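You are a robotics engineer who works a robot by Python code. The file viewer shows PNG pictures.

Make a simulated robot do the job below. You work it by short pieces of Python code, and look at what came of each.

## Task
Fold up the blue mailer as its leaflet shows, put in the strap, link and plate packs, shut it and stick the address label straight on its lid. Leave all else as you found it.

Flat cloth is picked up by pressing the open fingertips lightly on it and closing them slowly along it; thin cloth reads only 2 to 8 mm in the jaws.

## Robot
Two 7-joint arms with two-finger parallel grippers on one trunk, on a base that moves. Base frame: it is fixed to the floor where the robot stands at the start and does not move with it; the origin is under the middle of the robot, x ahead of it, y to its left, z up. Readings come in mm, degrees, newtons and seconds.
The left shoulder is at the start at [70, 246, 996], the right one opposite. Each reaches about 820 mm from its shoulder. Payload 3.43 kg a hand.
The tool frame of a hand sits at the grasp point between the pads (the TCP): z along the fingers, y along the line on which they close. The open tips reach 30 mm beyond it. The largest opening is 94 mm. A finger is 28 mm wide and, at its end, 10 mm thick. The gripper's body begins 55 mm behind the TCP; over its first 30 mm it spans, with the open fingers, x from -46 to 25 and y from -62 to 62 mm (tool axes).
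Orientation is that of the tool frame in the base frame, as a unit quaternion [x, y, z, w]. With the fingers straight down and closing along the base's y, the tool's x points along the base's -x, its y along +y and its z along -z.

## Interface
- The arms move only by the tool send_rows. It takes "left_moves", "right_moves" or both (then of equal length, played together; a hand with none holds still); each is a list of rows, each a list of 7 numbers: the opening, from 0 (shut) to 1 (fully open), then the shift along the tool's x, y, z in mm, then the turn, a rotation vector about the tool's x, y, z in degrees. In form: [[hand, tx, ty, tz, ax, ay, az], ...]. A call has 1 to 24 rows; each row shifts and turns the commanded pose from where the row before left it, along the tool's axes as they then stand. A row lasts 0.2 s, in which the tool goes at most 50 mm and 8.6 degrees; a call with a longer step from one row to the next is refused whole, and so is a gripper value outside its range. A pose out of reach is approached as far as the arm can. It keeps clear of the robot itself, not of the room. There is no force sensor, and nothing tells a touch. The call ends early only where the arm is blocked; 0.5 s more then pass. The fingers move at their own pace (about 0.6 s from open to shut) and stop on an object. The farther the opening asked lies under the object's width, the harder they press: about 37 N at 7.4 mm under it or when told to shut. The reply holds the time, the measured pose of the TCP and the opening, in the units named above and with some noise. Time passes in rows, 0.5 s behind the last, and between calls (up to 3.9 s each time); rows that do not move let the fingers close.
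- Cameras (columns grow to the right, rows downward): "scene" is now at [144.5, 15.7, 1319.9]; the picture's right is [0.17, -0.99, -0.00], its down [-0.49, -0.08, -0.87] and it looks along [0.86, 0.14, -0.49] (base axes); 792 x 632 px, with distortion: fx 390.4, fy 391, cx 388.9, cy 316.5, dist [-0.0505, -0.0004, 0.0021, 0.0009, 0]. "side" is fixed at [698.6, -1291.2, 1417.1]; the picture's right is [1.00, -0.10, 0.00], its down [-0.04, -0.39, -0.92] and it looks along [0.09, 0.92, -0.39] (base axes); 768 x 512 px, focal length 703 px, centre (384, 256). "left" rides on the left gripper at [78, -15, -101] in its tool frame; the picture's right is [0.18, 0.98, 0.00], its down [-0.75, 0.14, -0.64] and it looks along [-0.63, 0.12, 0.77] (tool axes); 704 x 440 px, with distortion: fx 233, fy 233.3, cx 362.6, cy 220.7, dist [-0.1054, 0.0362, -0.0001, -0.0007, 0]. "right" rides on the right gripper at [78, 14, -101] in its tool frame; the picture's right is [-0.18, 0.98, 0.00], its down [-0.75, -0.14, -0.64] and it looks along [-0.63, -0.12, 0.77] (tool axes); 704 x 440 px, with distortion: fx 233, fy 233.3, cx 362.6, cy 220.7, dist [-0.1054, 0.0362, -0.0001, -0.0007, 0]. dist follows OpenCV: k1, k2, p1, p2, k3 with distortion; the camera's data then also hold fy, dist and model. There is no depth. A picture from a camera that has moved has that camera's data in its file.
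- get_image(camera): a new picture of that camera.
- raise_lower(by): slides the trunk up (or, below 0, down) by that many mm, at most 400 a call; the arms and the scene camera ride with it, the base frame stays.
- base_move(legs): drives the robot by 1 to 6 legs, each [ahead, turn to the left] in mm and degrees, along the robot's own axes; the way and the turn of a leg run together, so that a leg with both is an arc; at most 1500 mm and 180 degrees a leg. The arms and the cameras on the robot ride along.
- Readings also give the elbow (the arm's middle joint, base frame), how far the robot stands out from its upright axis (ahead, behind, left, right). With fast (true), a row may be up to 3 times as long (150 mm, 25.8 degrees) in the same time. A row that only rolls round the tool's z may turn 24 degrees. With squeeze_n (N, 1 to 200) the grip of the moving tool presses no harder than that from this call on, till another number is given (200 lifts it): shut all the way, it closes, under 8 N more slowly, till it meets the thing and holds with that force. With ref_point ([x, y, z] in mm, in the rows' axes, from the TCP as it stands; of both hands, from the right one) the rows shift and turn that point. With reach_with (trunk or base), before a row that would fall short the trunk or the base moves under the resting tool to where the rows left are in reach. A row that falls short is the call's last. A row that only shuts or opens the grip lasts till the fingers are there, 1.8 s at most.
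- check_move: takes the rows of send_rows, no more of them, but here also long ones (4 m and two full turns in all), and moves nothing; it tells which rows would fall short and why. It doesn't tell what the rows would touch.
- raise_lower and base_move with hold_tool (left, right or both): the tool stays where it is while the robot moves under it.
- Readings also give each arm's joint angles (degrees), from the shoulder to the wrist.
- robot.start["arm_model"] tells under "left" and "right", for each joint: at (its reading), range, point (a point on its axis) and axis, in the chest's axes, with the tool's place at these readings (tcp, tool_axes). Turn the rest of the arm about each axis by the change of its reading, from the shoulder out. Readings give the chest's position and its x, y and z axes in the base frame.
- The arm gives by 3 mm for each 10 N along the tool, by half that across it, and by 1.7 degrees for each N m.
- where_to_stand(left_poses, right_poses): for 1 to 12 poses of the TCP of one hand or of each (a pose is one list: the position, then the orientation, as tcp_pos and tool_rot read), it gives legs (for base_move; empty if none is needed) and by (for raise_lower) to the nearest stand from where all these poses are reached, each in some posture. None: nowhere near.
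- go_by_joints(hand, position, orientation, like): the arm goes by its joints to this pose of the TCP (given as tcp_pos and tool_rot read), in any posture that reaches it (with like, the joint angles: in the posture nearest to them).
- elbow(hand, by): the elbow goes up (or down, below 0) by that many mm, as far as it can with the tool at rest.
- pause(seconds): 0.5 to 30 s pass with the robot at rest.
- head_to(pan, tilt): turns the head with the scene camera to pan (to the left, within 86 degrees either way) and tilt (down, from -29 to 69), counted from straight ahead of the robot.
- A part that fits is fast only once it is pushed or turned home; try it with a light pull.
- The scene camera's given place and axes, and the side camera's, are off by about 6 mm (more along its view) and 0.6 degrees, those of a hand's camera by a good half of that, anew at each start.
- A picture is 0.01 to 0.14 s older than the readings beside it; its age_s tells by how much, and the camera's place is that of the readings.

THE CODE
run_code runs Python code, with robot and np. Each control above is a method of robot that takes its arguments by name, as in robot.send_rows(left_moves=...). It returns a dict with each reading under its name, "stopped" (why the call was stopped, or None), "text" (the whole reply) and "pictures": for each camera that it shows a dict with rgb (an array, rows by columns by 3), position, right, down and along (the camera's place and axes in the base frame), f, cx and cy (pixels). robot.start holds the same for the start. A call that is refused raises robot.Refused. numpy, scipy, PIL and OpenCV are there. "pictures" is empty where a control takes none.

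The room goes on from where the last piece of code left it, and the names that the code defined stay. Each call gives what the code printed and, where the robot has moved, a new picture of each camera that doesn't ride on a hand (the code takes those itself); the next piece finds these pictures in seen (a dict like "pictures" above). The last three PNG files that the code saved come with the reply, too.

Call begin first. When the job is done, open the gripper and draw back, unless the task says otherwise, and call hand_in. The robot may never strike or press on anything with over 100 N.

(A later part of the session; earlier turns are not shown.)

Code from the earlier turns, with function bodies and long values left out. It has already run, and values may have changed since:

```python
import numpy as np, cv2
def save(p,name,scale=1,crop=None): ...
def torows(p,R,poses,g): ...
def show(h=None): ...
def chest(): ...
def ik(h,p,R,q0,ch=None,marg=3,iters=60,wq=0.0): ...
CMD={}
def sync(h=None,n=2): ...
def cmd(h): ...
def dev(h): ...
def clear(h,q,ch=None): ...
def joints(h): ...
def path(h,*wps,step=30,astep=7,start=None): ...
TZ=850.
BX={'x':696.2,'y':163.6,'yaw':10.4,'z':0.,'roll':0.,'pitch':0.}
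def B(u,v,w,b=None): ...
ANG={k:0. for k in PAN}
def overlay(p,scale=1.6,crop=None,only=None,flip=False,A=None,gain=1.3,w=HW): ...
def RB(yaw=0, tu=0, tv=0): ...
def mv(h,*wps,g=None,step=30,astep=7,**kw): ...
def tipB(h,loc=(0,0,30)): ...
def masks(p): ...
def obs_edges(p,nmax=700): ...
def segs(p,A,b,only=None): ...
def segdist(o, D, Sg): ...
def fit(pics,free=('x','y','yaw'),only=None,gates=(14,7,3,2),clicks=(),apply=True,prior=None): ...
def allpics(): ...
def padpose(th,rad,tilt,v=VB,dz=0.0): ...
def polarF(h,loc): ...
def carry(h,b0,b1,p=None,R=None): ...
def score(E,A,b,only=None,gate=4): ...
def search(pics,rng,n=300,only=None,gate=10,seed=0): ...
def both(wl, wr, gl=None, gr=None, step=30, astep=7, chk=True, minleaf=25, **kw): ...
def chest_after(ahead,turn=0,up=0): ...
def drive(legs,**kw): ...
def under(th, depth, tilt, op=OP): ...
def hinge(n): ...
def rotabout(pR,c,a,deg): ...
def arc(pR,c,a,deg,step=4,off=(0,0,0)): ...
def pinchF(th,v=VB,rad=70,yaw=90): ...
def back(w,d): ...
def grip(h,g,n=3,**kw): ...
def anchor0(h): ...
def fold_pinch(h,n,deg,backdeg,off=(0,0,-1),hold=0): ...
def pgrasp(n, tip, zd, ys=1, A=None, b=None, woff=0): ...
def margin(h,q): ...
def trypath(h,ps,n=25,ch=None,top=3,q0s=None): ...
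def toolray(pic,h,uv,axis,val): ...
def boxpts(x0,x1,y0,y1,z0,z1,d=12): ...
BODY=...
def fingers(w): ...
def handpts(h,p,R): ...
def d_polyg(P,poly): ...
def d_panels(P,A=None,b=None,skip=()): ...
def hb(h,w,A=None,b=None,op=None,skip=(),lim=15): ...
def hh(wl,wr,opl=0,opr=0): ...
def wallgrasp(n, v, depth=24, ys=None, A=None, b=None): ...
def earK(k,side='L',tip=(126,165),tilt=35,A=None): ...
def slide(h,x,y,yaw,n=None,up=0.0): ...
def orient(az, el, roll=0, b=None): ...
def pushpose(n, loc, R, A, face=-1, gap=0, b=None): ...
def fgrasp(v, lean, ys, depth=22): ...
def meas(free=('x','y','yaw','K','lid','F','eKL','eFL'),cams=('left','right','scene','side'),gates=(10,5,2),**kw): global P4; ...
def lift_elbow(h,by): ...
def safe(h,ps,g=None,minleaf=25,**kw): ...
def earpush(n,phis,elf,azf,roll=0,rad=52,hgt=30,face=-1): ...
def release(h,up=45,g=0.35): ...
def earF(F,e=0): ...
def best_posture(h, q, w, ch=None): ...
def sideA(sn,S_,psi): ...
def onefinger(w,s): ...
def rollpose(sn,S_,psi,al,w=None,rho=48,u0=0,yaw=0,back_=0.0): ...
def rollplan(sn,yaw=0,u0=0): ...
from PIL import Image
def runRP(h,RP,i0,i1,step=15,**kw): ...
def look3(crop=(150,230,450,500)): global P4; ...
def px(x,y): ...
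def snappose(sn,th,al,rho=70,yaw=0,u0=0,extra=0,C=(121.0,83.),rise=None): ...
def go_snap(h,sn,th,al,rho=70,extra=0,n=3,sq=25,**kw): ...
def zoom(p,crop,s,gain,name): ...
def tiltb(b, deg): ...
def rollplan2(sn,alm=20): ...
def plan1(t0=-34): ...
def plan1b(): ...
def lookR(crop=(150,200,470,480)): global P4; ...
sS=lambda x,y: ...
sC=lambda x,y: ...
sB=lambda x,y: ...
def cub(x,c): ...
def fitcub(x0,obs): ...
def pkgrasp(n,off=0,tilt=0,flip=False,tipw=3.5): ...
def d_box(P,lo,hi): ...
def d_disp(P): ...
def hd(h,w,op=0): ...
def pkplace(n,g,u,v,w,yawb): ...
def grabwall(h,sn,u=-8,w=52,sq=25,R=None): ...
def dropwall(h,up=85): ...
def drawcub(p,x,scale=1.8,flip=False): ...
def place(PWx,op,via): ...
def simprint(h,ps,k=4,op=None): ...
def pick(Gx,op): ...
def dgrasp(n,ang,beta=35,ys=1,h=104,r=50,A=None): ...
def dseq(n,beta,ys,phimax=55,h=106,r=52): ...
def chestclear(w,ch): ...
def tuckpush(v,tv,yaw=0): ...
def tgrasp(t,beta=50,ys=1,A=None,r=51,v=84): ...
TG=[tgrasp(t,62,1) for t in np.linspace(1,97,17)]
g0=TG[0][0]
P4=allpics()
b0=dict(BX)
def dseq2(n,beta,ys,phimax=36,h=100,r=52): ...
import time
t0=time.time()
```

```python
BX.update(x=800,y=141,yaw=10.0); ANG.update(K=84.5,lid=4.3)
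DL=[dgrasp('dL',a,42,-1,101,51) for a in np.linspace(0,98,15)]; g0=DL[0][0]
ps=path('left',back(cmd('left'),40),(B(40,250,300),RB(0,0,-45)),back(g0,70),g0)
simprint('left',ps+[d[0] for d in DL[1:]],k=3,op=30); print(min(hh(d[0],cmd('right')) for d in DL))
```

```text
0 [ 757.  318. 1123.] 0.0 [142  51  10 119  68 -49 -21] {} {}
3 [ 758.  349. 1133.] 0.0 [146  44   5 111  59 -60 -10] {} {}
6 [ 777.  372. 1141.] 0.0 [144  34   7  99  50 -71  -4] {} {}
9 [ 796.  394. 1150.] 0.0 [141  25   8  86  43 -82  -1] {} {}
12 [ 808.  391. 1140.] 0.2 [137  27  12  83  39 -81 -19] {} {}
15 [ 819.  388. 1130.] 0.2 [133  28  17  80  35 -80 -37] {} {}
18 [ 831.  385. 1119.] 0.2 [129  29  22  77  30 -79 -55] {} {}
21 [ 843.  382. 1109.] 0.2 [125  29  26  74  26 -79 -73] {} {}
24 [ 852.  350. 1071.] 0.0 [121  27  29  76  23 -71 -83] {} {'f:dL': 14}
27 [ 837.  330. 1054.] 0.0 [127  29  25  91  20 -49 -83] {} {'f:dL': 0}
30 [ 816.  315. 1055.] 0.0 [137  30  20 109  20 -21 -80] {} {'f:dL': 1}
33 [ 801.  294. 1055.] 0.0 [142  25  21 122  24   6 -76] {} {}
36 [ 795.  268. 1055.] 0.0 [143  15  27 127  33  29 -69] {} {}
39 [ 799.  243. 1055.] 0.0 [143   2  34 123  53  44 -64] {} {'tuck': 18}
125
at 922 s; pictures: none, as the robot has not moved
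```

```python
safe('left',ps[:-3],g=30/94); print(dev('left')); sync('left',n=2)
mv('left',g0,g=30/94,step=15); print(grip('left',0.0,n=4,squeeze_n=35),np.round(dev('left')[0],1))
safe('left',path('left',*[d[0] for d in DL[1:]],step=8,astep=4)); ANG['dL']=98; print(dev('left'),dev('right')); show()
P4=allpics(); fit([P4[c] for c in ('left','right','scene','side')],free=('x','y','yaw','K','lid','dL'),gates=(8,4,2),apply=False)
Image.fromarray(overlay(P4['left'],1.8)).save('a.png'); Image.fromarray(overlay(P4['scene'],3,crop=(220,120,620,420))).save('b.png')
safe('left',path('left',*[d[0] for d in DL[13:8:-1]],step=8,astep=4)); ANG['dL']=63
```

```text
(array([ 2. ,  0.3, -1.5]), array([-0.1, -0.1, -0.1]))
1.8 [ 0.2 -1.5  0.8]
(array([ 0.3, -0. ,  2.2]), array([-0. ,  0. , -0.3])) (array([ 1.3, -0. , -1.9]), array([ 0.1,  0.1, -0.1]))
left [ 799.   242.7 1057.4] z [0.62, 0.2, -0.76] y [-0.3, 0.95, 0.0] w 1.8 J [142, 3, 34, 123, 53, 45, -66] elb [528.6, 340.2, 1470.4]
right [774.2  17.1 903.4] z [0.2, 0.04, -0.98] y [-0.17, 0.99, 0.0] w 13.0 J [123, 11, 26, 123, -97, -35, 126] elb [747.7, -148.0, 1383.4]
t 937.5 chest [351.3, 25.7, 1252.7] base [351.7, 25.8, 17.9]
fit {'x': (799.3, 0.1), 'y': (140.9, 0.1), 'yaw': (10.4, 0.0), 'K': (82.6, 0.1), 'lid': (6.2, 0.1), 'dL': (98.6, 0.1)} n [(416, 471), (388, 448), (468, 533), (366, 639)] rms 0.74
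at 940 s; pictures: scene, side, a.png, b.png
```

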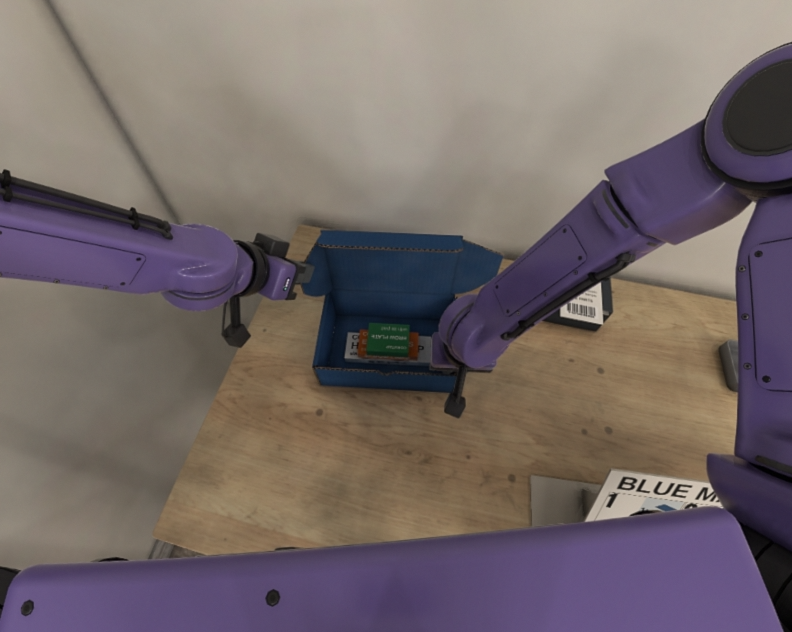

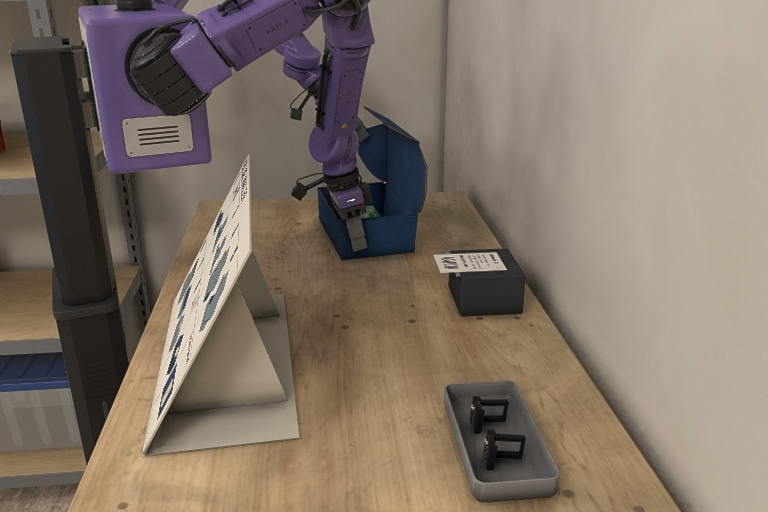

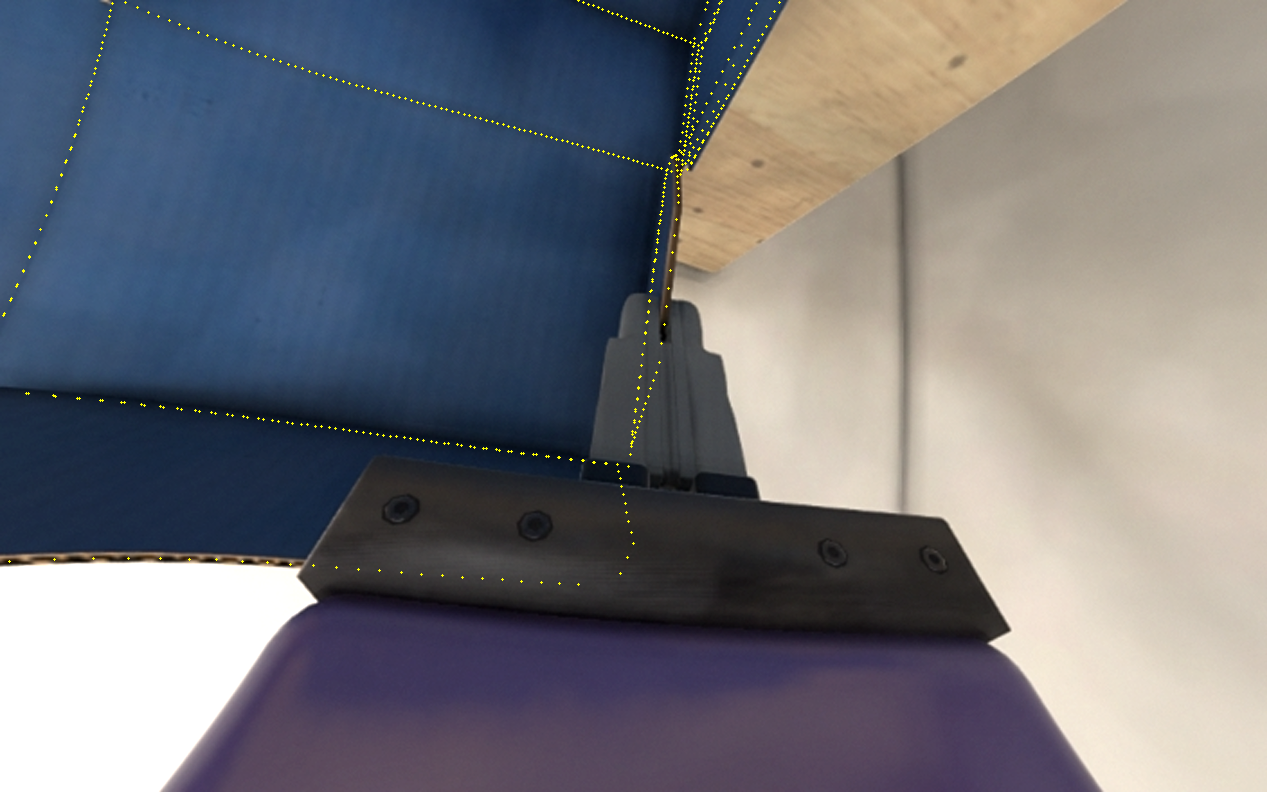

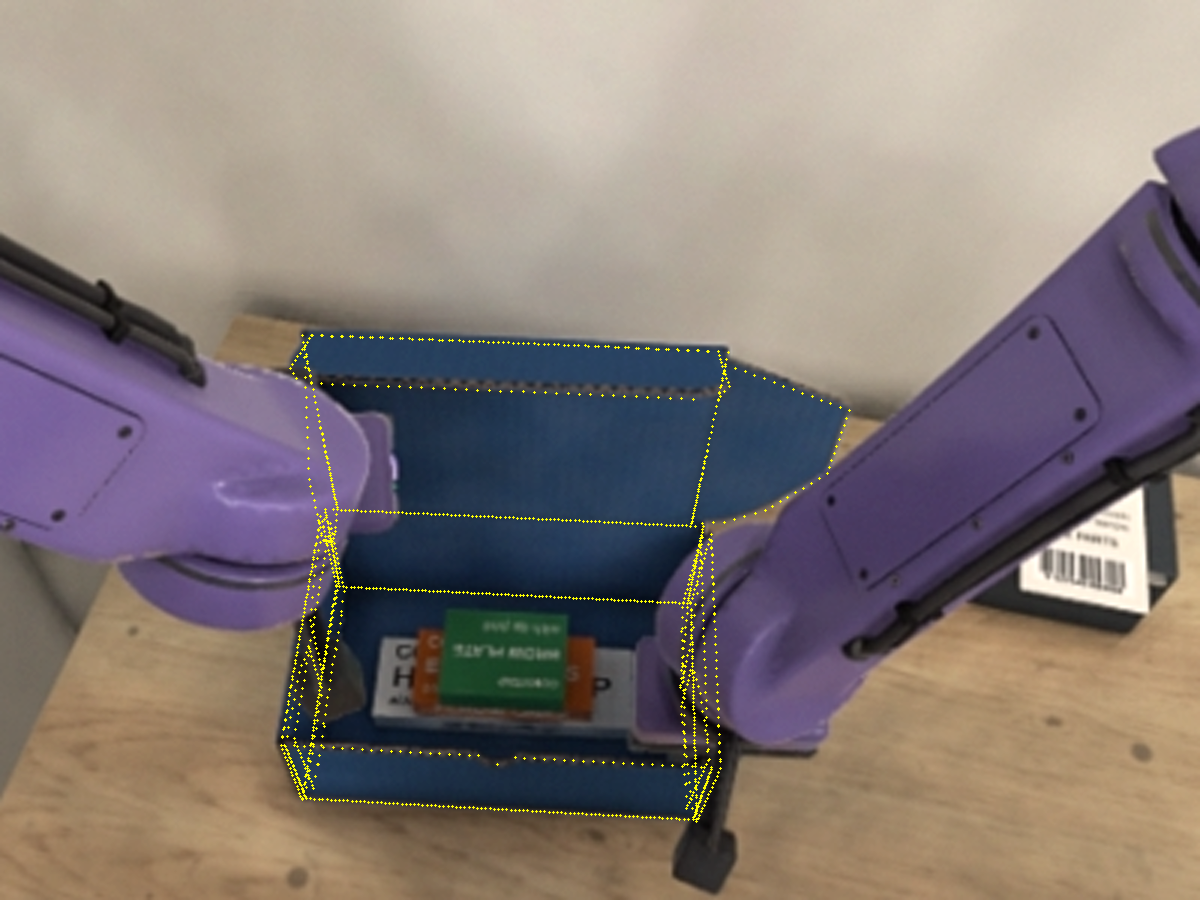

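```python
BX.update(x=799.6,y=141,yaw=10.2); ANG.update(K=83.3,lid=5.5)
grip('right',[16/94,22/94,30/94,36/94],n=4); mv('right',back(cmd('right'),80),g=36/94,step=22)
DR=[dgrasp('dR',a,42,1,101,51) for a in np.linspace(4,98,15)]; g0=DR[0][0]
ps=path('right',(B(-40,-220,220),RB(40,10,10)),(B(50,-270,280),g0[1]),back(g0,70),g0)
simprint('right',ps+[d[0] for d in DR[1:]],k=3,op=30); print(min(hh(cmd('left'),d[0]) for d in DR))
safe('right',ps[:-3],g=30/94); print(dev('right')); sync('right',n=2)
P4=allpics(); fit([P4[c] for c in ('left','right','scene','side')],free=('x','y','yaw','K','lid','dR'),gates=(8,4,2),apply=False)
```

```text
0 [764.  -2. 998.] 0.0 [142  22  27 135 -79 -40 103] {} {}
3 [ 785.  -50. 1041.] 0.0 [153  43  19 138 -70 -46  63] {} {}
6 [ 811.  -87. 1078.] 0.0 [166  63  11 135 -59 -59  27] {} {}
9 [ 848.  -99. 1100.] 0.1 [168  78  11 126 -49 -67  -3] {} {}
12 [ 884. -112. 1122.] 0.0 [156  78  21 112 -28 -71 -37] {} {}
15 [ 920.  -69. 1106.] 0.0 [137  63  31 101 -13 -63 -56] {} {}
18 [ 914.  -23. 1054.] 0.0 [127  56  34 101 -14 -50 -62] {} {'f:dR': 12}
21 [ 889.  -21. 1054.] 0.0 [143  55  17 118 -29 -24 -44] {} {'f:dR': 0}
24 [ 866.  -11. 1055.] 0.1 [153  32   6 130 -29   6 -29] {} {'f:dR': 5}
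27 [ 848.    7. 1055.] 0.0 [155   6   9 137  -9  24 -18] {} {}
30 [ 838.   29. 1055.] 0.1 [160 -17  18 135  22  22  -6] {} {}
32 [ 835.   45. 1055.] 0.0 [160 -22  24 130  68  23 -35] {} {'tuck': 18}
153
(array([ 1.4, -1. ,  0.5]), array([0. , 0.1, 0.1]))
fit {'x': (802.1, 0.1), 'y': (141.2, 0.1), 'yaw': (9.8, 0.0), 'K': (82.6, 0.1), 'lid': (7.8, 0.2), 'dR': (4.1, 0.2)} n [(587, 700), (634, 664), (557, 700), (450, 657)] rms 0.58
at 948 s; pictures: scene, side
```

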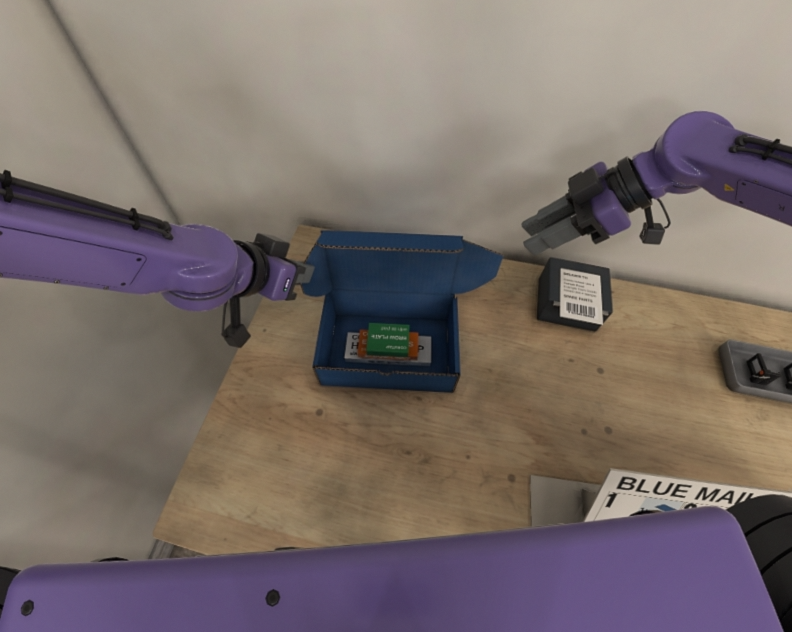

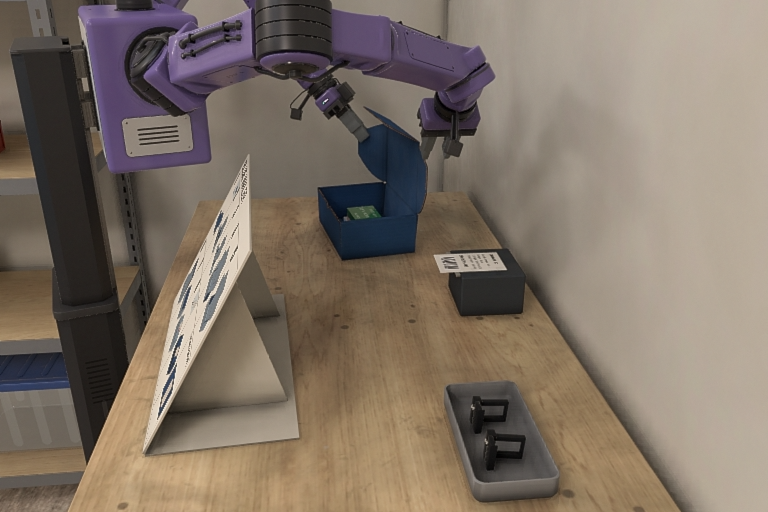

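```python
BX.update(x=801,y=141.1,yaw=10.0); ANG.update(K=82.8,lid=7.0)
DR=[dgrasp('dR',a,42,1,101,51) for a in np.linspace(4,98,15)]; g0=DR[0][0]
mv('right',g0,g=30/94,step=15); print(grip('right',0.0,n=4,squeeze_n=35),np.round(dev('right')[0],1))
safe('right',path('right',*[d[0] for d in DR[1:]],step=8,astep=4)); ANG['dR']=98; print(dev('left'),dev('right')); show()
P4=allpics(); fit([P4[c] for c in ('left','right','scene','side')],free=('x','y','yaw','K','lid','dR','dL'),gates=(8,4,2),apply=False)
Image.fromarray(overlay(P4['right'],1.8)).save('a.png'); Image.fromarray(overlay(P4['scene'],3,crop=(220,120,620,420))).save('b.png')
```

```text
2.0 [ 0.7  1.6 -2. ]
(array([ 0.6, -0.5,  1. ]), array([ 0.1, -0.5,  0.2])) (array([ 1.2,  0.1, -2.8]), array([-0. , -0.1, -0.2]))
left [ 798.9  285.  1056.1] z [0.63, -0.2, -0.75] y [0.29, 0.96, -0.0] w 1.8 J [142, 23, 23, 125, 25, 16, -74] elb [488.8, 437.9, 1447.5]
right [ 835.9   45.2 1051. ] z [0.67, 0.02, -0.74] y [-0.03, 1.0, -0.0] w 2.0 J [148, -1, 30, 130, 56, 49, -52] elb [653.1, -116.7, 1483.4]
t 958.2 chest [350.2, 24.9, 1252.3] base [351.7, 25.8, 17.9]
fit {'x': (806.8, 0.1), 'y': (142.8, 0.1), 'yaw': (9.7, 0.1), 'K': (85.8, 0.1), 'lid': (4.5, 0.1), 'dR': (99.6, 0.1), 'dL': (65.5, 0.1)} n [(657, 700), (375, 375), (573, 697), (478, 700)] rms 0.64
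at 958 s; pictures: scene, side, a.png, b.png
```

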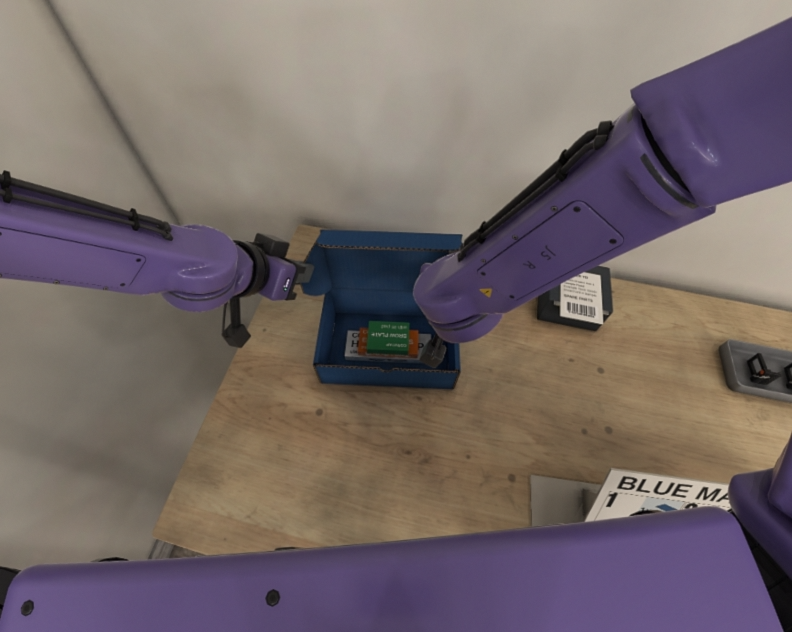

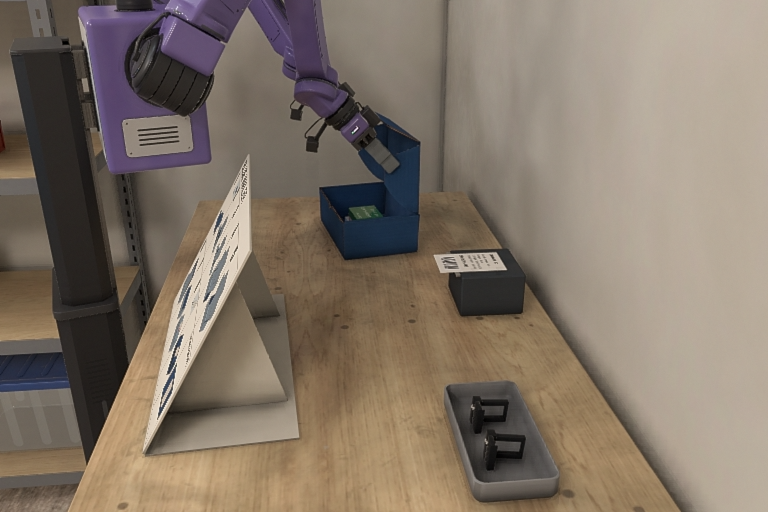

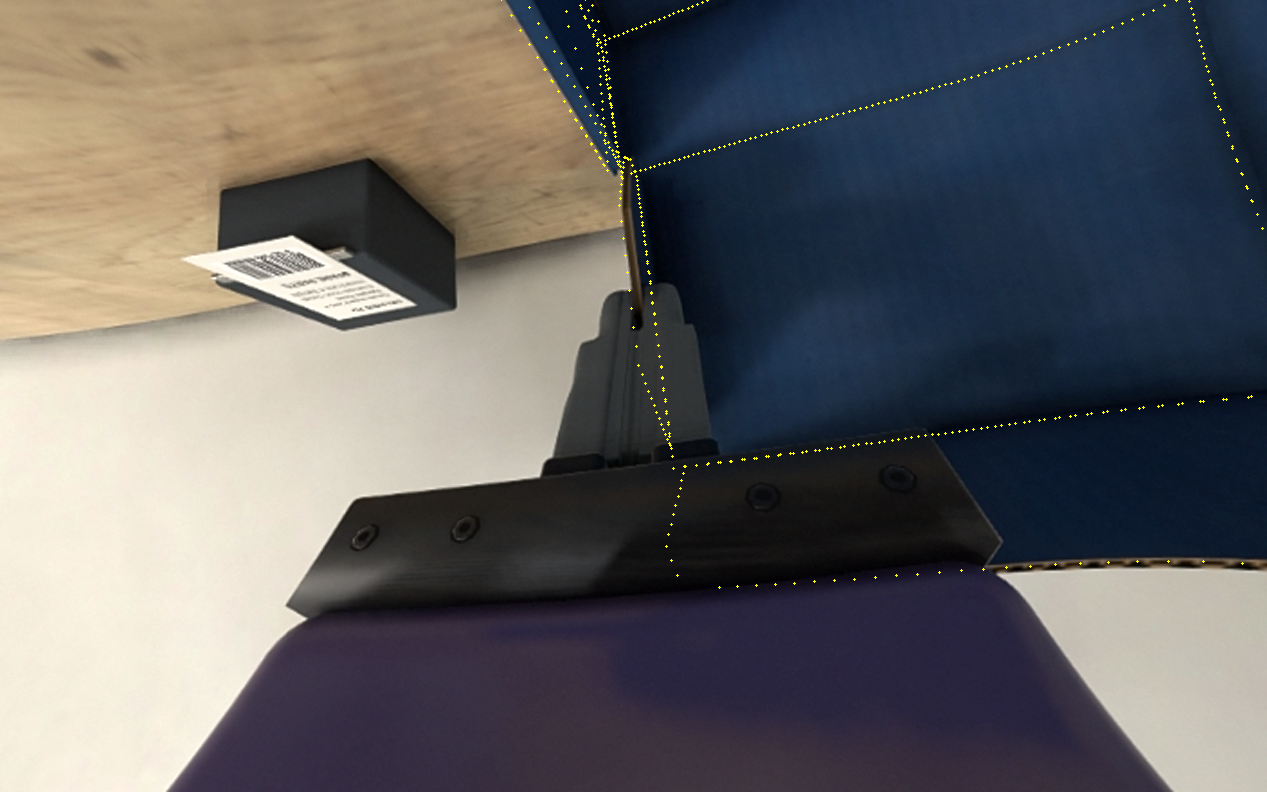

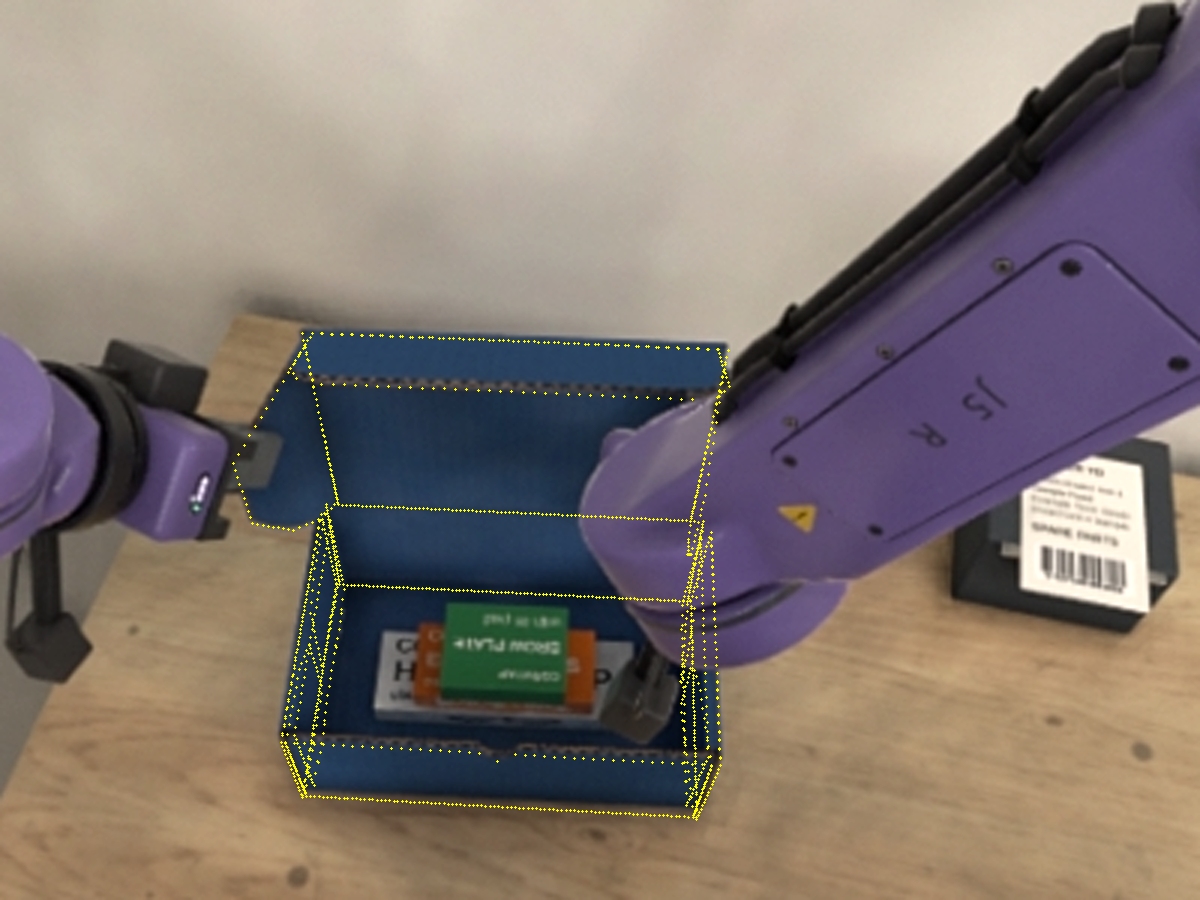

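```python
Anow=dict(ANG); bnow=dict(BX)
def twoseq(x1,y1,yaw1,phi,n=10,beta=42):
    out=[]
    for t in np.linspace(0,1,n+1):
        s=min(1,t*1.5); BX.update(x=bnow['x']+(x1-bnow['x'])*s,y=bnow['y']+(y1-bnow['y'])*s,yaw=bnow['yaw']+(yaw1-bnow['yaw'])*s)
        A=dict(Anow,lid=Anow['lid']+phi*t,dL=95,dR=95)
        out.append((dgrasp('dL',95,beta,-1,101,51,A)[0],dgrasp('dR',95,beta,1,101,51,A)[0],dict(BX),A))
    BX.update(bnow); return out
def simq(h,ps,ch=None,q=None):
    q=joints(h) if q is None else q; E=0; mm=99; W={}
    for w in ps:
        q,e,_=ik(h,*w,q,ch,marg=1); E=max(E,e); mm=min(mm,margin(h,q))
        for k,v in clear(h,q,ch).items(): W[k]=min(W.get(k,1e9),v)
    return round(E,1),round(mm),np.round(q).astype(int).tolist(),{k:v for k,v in W.items() if v<60}
DL=[dgrasp('dL',a,42,-1,101,51)[0] for a in np.linspace(65,95,5)]
for up in (0,-60):
  ch=chest_after(0,0,up)
  for (x,y,yaw) in [(880,140,10),(930,140,10),(930,170,15),(930,170,5)]:
    Q=twoseq(x,y,yaw,36)
    pl=DL+[q[0] for q in Q]+[back(Q[-1][0],35)]; pr=[q[1] for q in Q]+[back(Q[-1][1],35)]
    print(up,(x,y,yaw),chestclear(pl[-1],ch),chestclear(pr[-1],ch),'\n   L',simq('left',pl,ch),'\n   R',simq('right',pr,ch))
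```

```text
0 (880, 140, 10) 80 56 
   L (np.float64(0.1), 1, [122, -22, 24, 122, -4, 102, -36], {'table': 49}) 
   R (np.float64(0.0), 1, [122, -22, 21, 129, 6, 108, -30], {'table': 49})
0 (930, 140, 10) 126 102 
   L (np.float64(0.1), 4, [119, -19, 23, 113, -3, 93, -37], {'table': 49}) 
   R (np.float64(0.0), 1, [123, -22, 15, 124, 8, 97, -25], {'table': 49})
0 (930, 170, 15) 126 117 
   L (np.float64(0.1), 3, [120, -20, 22, 114, 2, 94, -36], {'table': 49}) 
   R (np.float64(0.0), 1, [123, -22, 14, 121, 4, 94, -25], {'table': 49})
0 (930, 170, 5) 148 109 
   L (np.float64(0.1), 17, [117, -6, 21, 115, -19, 92, -41], {'table': 49}) 
   R (np.float64(0.0), 1, [122, -22, 22, 118, 17, 99, -34], {'table': 49})
-60 (880, 140, 10) 76 52 
   L (np.float64(0.2), 1, [137, -22, 29, 130, 4, 92, -31], {'table': 49}) 
   R (np.float64(0.0), 1, [138, -22, 26, 137, 15, 98, -26], {'leaf': 52, 'table': 49})
-60 (930, 140, 10) 124 99 
   L (np.float64(0.2), 1, [135, -22, 26, 120, 7, 84, -30], {'table': 49}) 
   R (np.float64(0.0), 3, [137, -20, 19, 131, 12, 90, -25], {'leaf': 50, 'table': 49})
-60 (930, 170, 15) 123 114 
   L (np.float64(0.2), 1, [135, -22, 25, 121, 11, 85, -30], {'table': 49}) 
   R (np.float64(0.0), 5, [136, -18, 19, 128, 7, 89, -27], {'leaf': 49, 'table': 49})
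-60 (930, 170, 5) 145 106 
   L (np.float64(0.2), 8, [132, -12, 20, 122, -9, 83, -30], {'table': 49}) 
   R (np.float64(0.0), 1, [136, -22, 26, 125, 25, 90, -32], {'leaf': 51, 'table': 49})
at 958 s; pictures: none, as the robot has not moved
```

```python
Q=twoseq(930,160,8,38,n=12)
both([DL[1],DL[2],DL[3],Q[0][0]],[(None,None),(None,None),(None,None),Q[0][1]],step=8,astep=4); ANG.update(dL=95,dR=95)
print(dev('left'),dev('right'))
rl=torows(*CMD['left'],[q[0] for q in Q[1:]]+[back(Q[-1][0],35)],0.0); rr=torows(*CMD['right'],[q[1] for q in Q[1:]]+[back(Q[-1][1],35)],0.0)
print(robot.check_move(left_moves=rl,right_moves=rr)['text'])
P4=allpics(); fit([P4[c] for c in ('left','right','scene','side')],free=('x','y','z','yaw','K','lid','dR','dL'),gates=(8,4,2),apply=False)
Image.fromarray(overlay(P4['right'],1.8)).save('a.png'); Image.fromarray(overlay(P4['left'],1.8)).save('b.png')
```

```text
(array([-0.4, -0.4,  0.9]), array([0.2, 0.1, 0.2])) (array([-1.1,  1.8, -2.2]), array([-0. , -0.4, -0.4]))
every row is in reach
fit {'x': (808.3, 0.1), 'y': (144.7, 0.1), 'z': (0.6, 0.1), 'yaw': (9.1, 0.1), 'K': (86.0, 0.2), 'lid': (5.4, 0.3), 'dR': (95.8, 0.1), 'dL': (96.9, 0.1)} n [(435, 435), (354, 354), (405, 496), (483, 691)] rms 0.57
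at 961 s; pictures: scene, side, a.png, b.png
```

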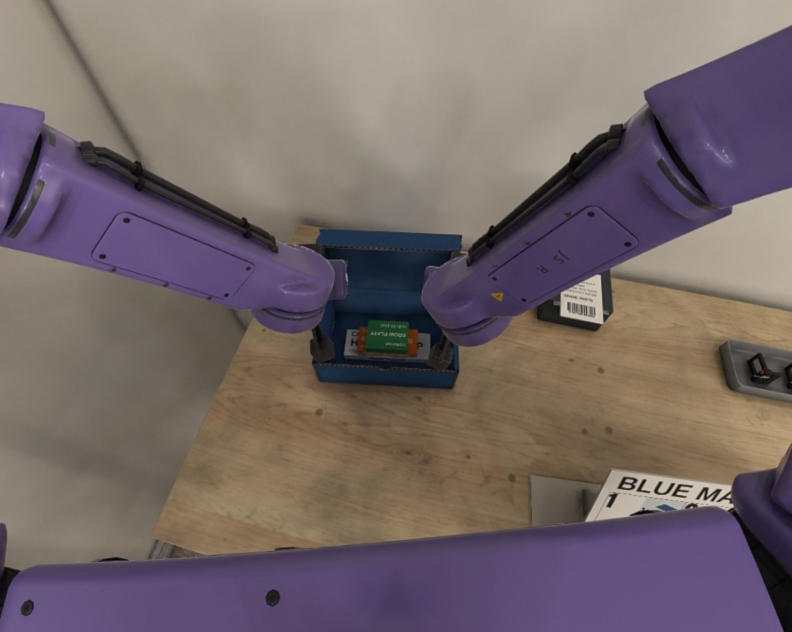

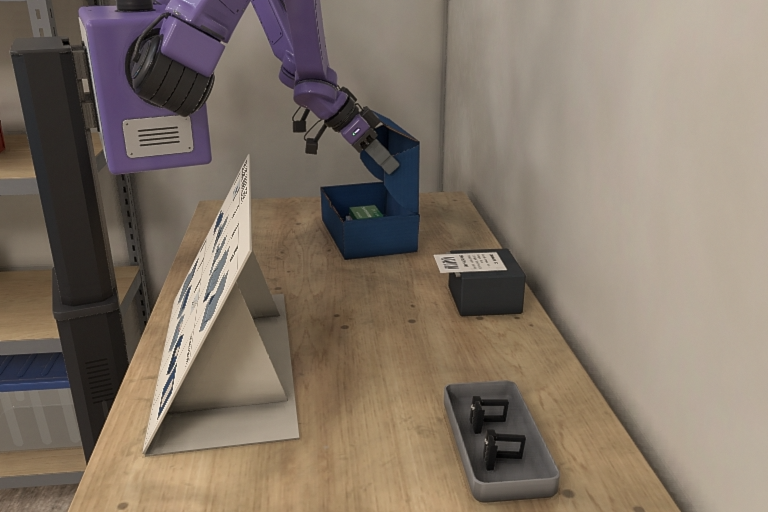

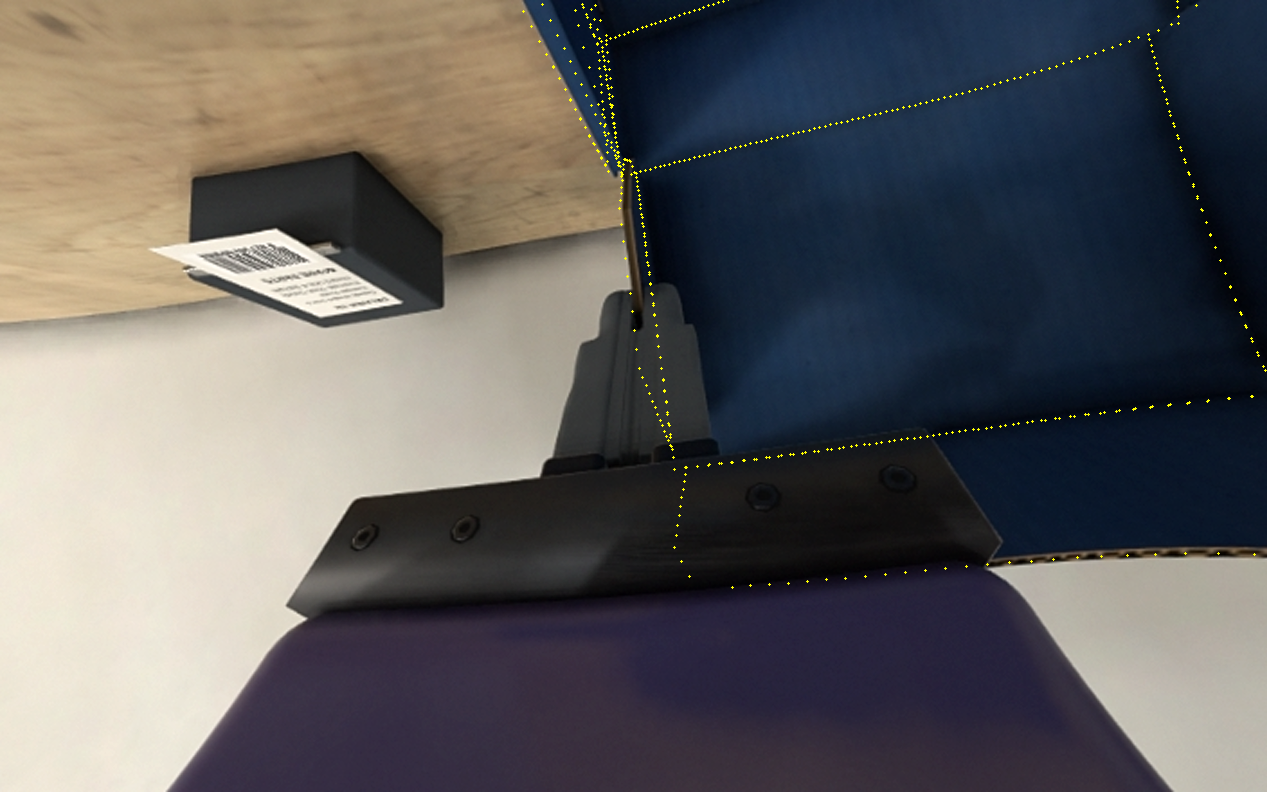

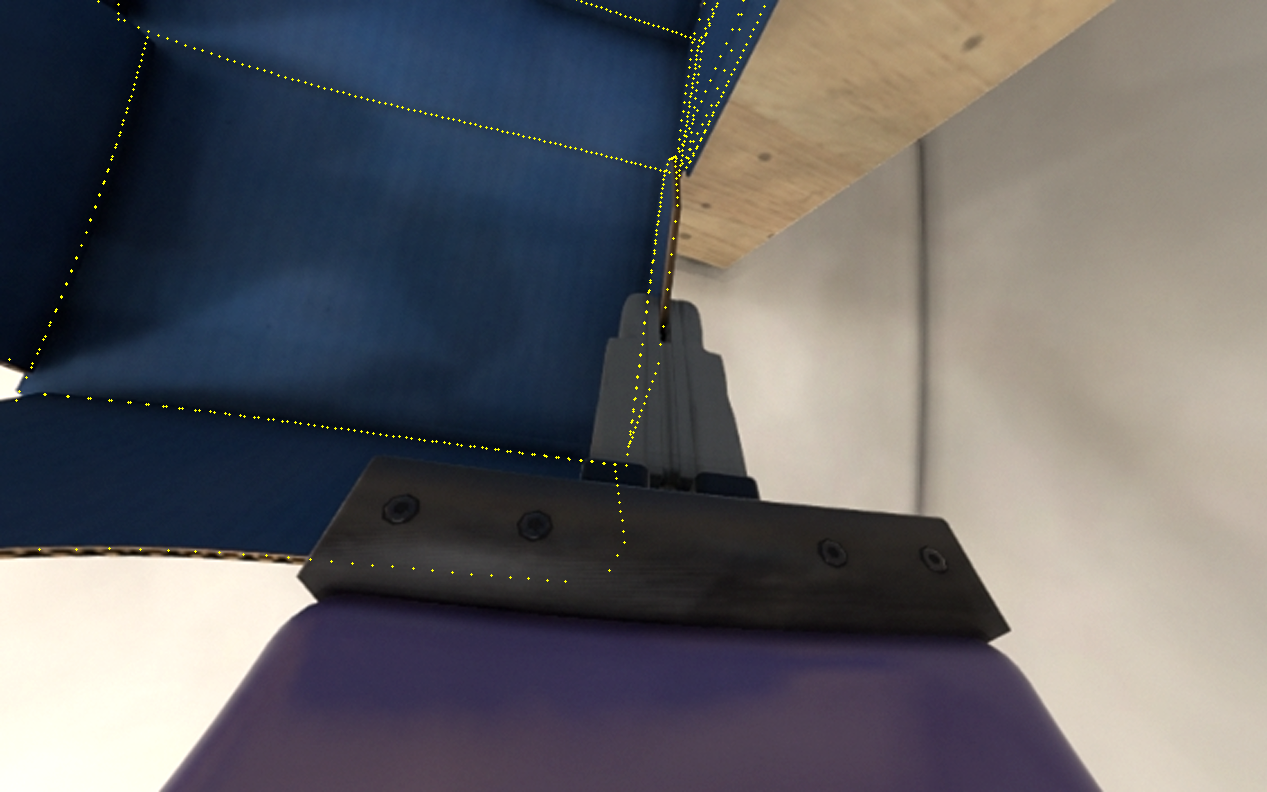

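```python
def runQ(Q,i0,i1):
    both([q[0] for q in Q[i0:i1]],[q[1] for q in Q[i0:i1]],step=9,astep=2.5); BX.update(Q[i1-1][2]); ANG.update(Q[i1-1][3]); print(dev('left'),dev('right'))
runQ(Q,1,8); show()
P4=allpics(); fit([P4[c] for c in ('left','right','scene','side')],free=('x','y','z','yaw','K','lid','dR','dL'),gates=(8,4,2),apply=False)
save(P4['right'],'a',1.8); save(P4['left'],'b',1.8); zoom(P4['side'],(340,100,540,280),5,1.5,'c')
```

```text
(array([ 0.5, -0.5,  1.7]), array([-0.1, -0.1, -0. ])) (array([ 0.2,  2.4, -1.5]), array([-0. , -0.2, -0.3]))
left [ 874.4  256.5 1019.8] z [0.88, 0.19, -0.44] y [-0.22, 0.97, -0.03] w 1.8 J [124, -1, 28, 112, 6, 66, -45] elb [587.6, 338.5, 1393.2]
right [ 904.    53.4 1016.6] z [0.9, 0.07, -0.44] y [-0.06, 1.0, 0.03] w 2.0 J [131, -10, 21, 120, 21, 72, -33] elb [693.4, -56.2, 1418.2]
t 964.0 chest [350.7, 25.3, 1253.0] base [351.7, 25.8, 17.9]
fit {'x': (926.2, 0.2), 'y': (160.7, 0.1), 'z': (0.5, 0.1), 'yaw': (7.5, 0.1), 'K': (90.4, 0.2), 'lid': (22.1, 0.2), 'dR': (95.9, 1.3), 'dL': (102.7, 2.9)} n [(429, 429), (364, 366), (293, 301), (543, 700)] rms 0.67
at 964 s; pictures: scene, side, a.png, b.png, c.png
```

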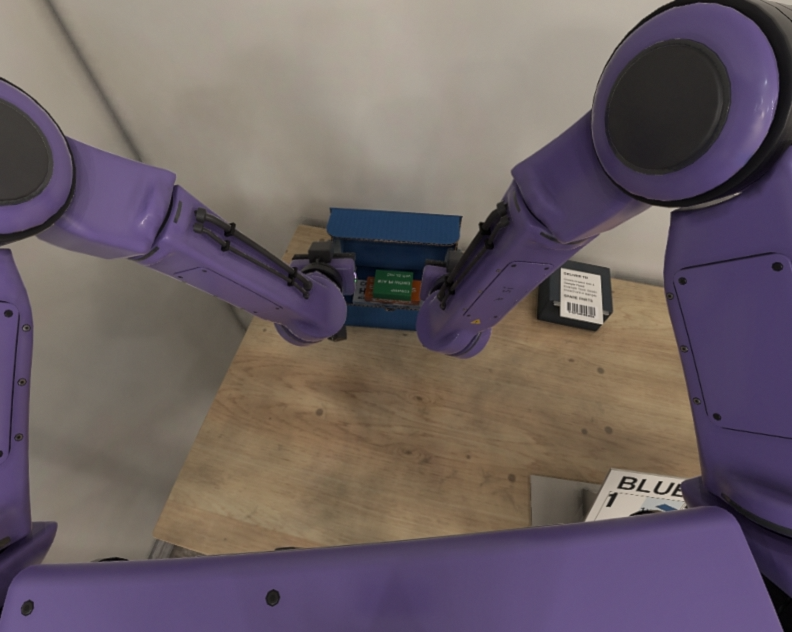

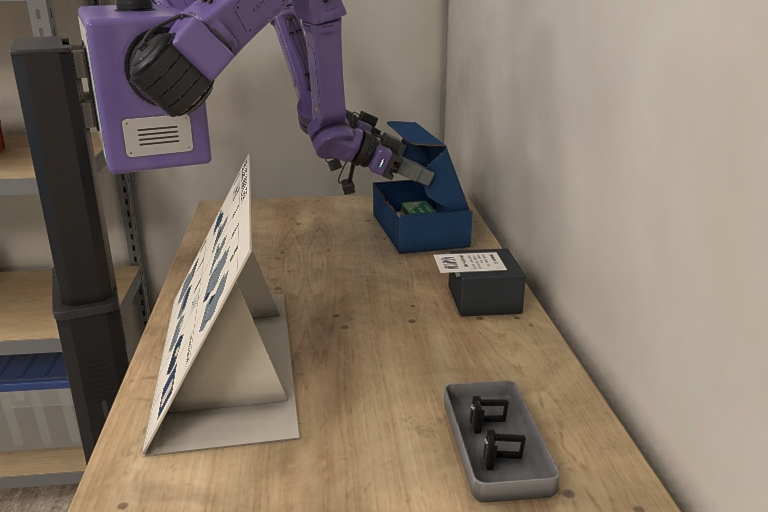

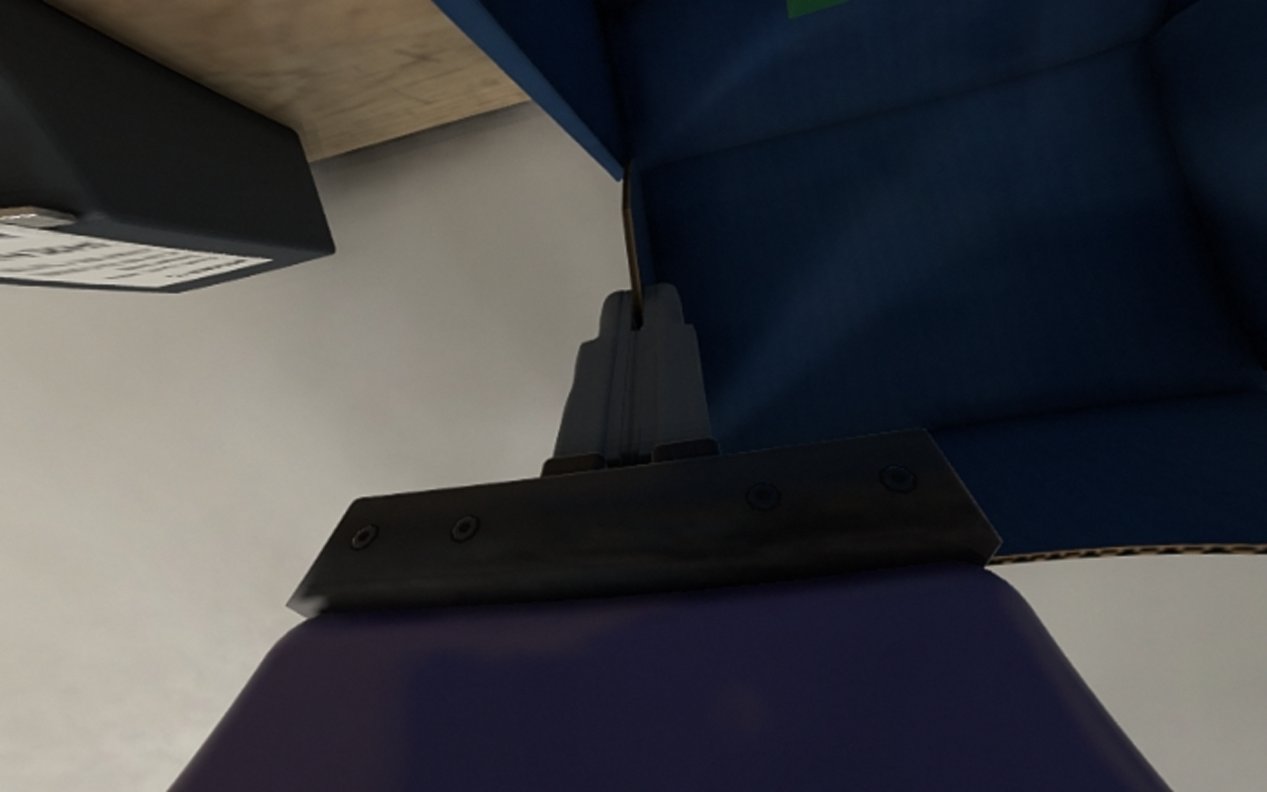

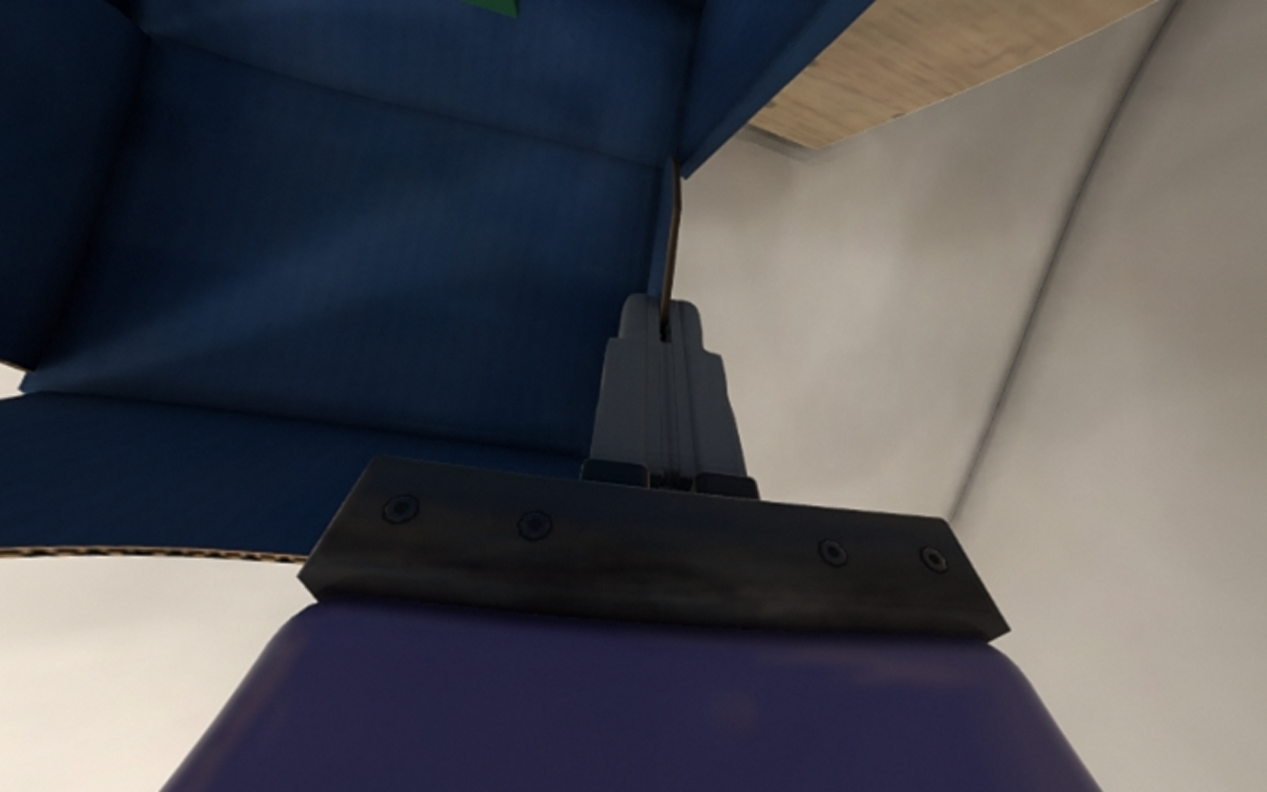

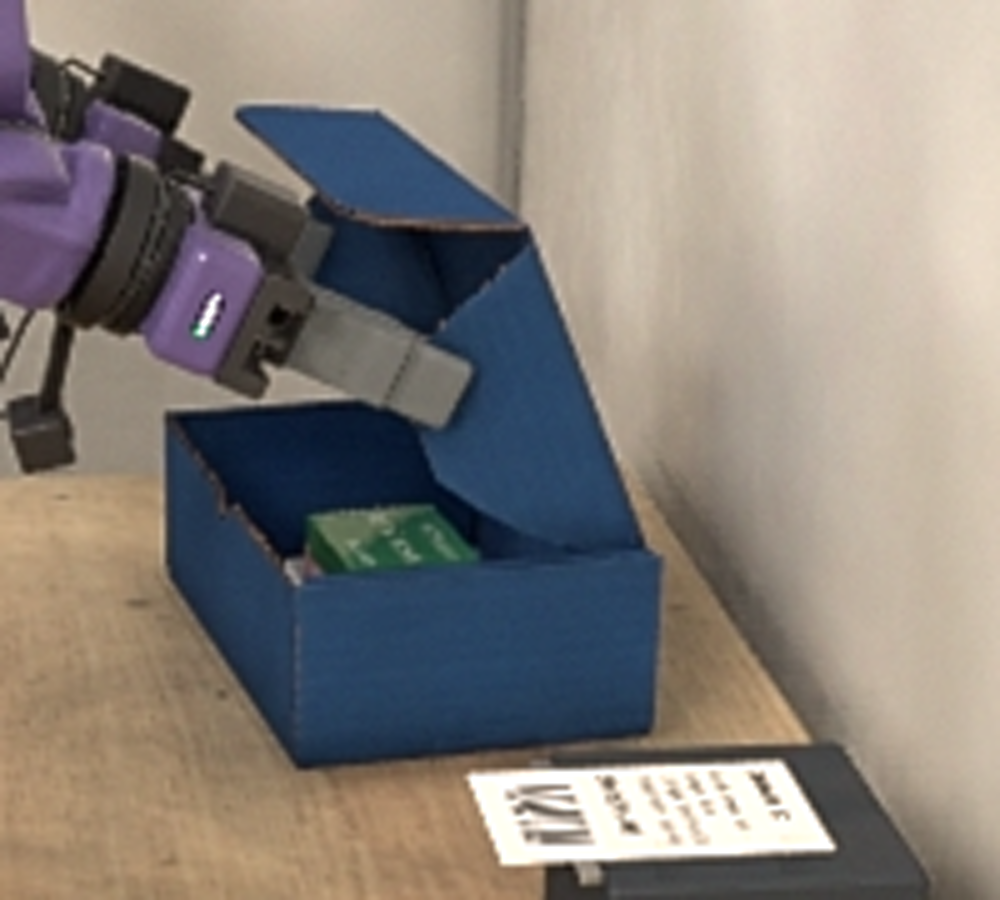

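```python
Q2=twoseq(930,160,8,38,n=12)[8:]
BX.update(x=930,y=160,yaw=8); A=dict(Anow,lid=Anow['lid']+42,dL=95,dR=95)
Q2.append((dgrasp('dL',95,42,-1,101,51,A)[0],dgrasp('dR',95,42,1,101,51,A)[0],dict(BX),A))
print(simq('left',[q[0] for q in Q2]+[back(Q2[-1][0],35)]),simq('right',[q[1] for q in Q2]+[back(Q2[-1][1],35)]))
runQ(Q2,0,len(Q2)); show()
BX.update(x=941,y=163); ANG.update(K=90.5,lid=41.5)
P4=allpics(); fit([P4[c] for c in ('left','right','scene','side')],free=('x','y','yaw','K','lid'),gates=(8,4,2))
Image.fromarray(overlay(P4['right'],1.8)).save('a.png'); save(P4['left'],'b',1.8); zoom(P4['side'],(340,100,540,280),5,1.5,'c')
```

```text
(np.float64(0.0), 5, [112, -18, 17, 111, -16, 104, -39], {'table': 23}) (np.float64(0.0), 1, [114, -22, 17, 116, 4, 112, -35], {'table': 23})
(array([-0.3,  0.2,  2.2]), array([-0.2, -0.4,  0.2])) (array([ 0.8,  1. , -2.1]), array([-0.2, -0.4, -0.1]))
left [867.2 256.5 977.1] z [0.97, 0.2, -0.1] y [-0.21, 0.98, -0.06] w 1.8 J [109, -11, 20, 104, -19, 99, -42] elb [623.9, 303.9, 1315.2]
right [897.3  51.2 972.8] z [0.99, 0.08, -0.1] y [-0.07, 1.0, 0.05] w 2.0 J [110, -14, 17, 111, -3, 111, -42] elb [728.9, -28.2, 1320.8]
t 966.9 chest [351.6, 26.1, 1251.1] base [351.7, 25.8, 17.9]
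fit {'x': (942.3, 0.1), 'y': (162.9, 0.0), 'yaw': (7.3, 0.1), 'K': (90.0, 0.1), 'lid': (41.7, 0.1)} n [(300, 377), (318, 336), (271, 272), (495, 614)] rms 0.64
at 967 s; pictures: scene, side, a.png, b.png, c.png
```

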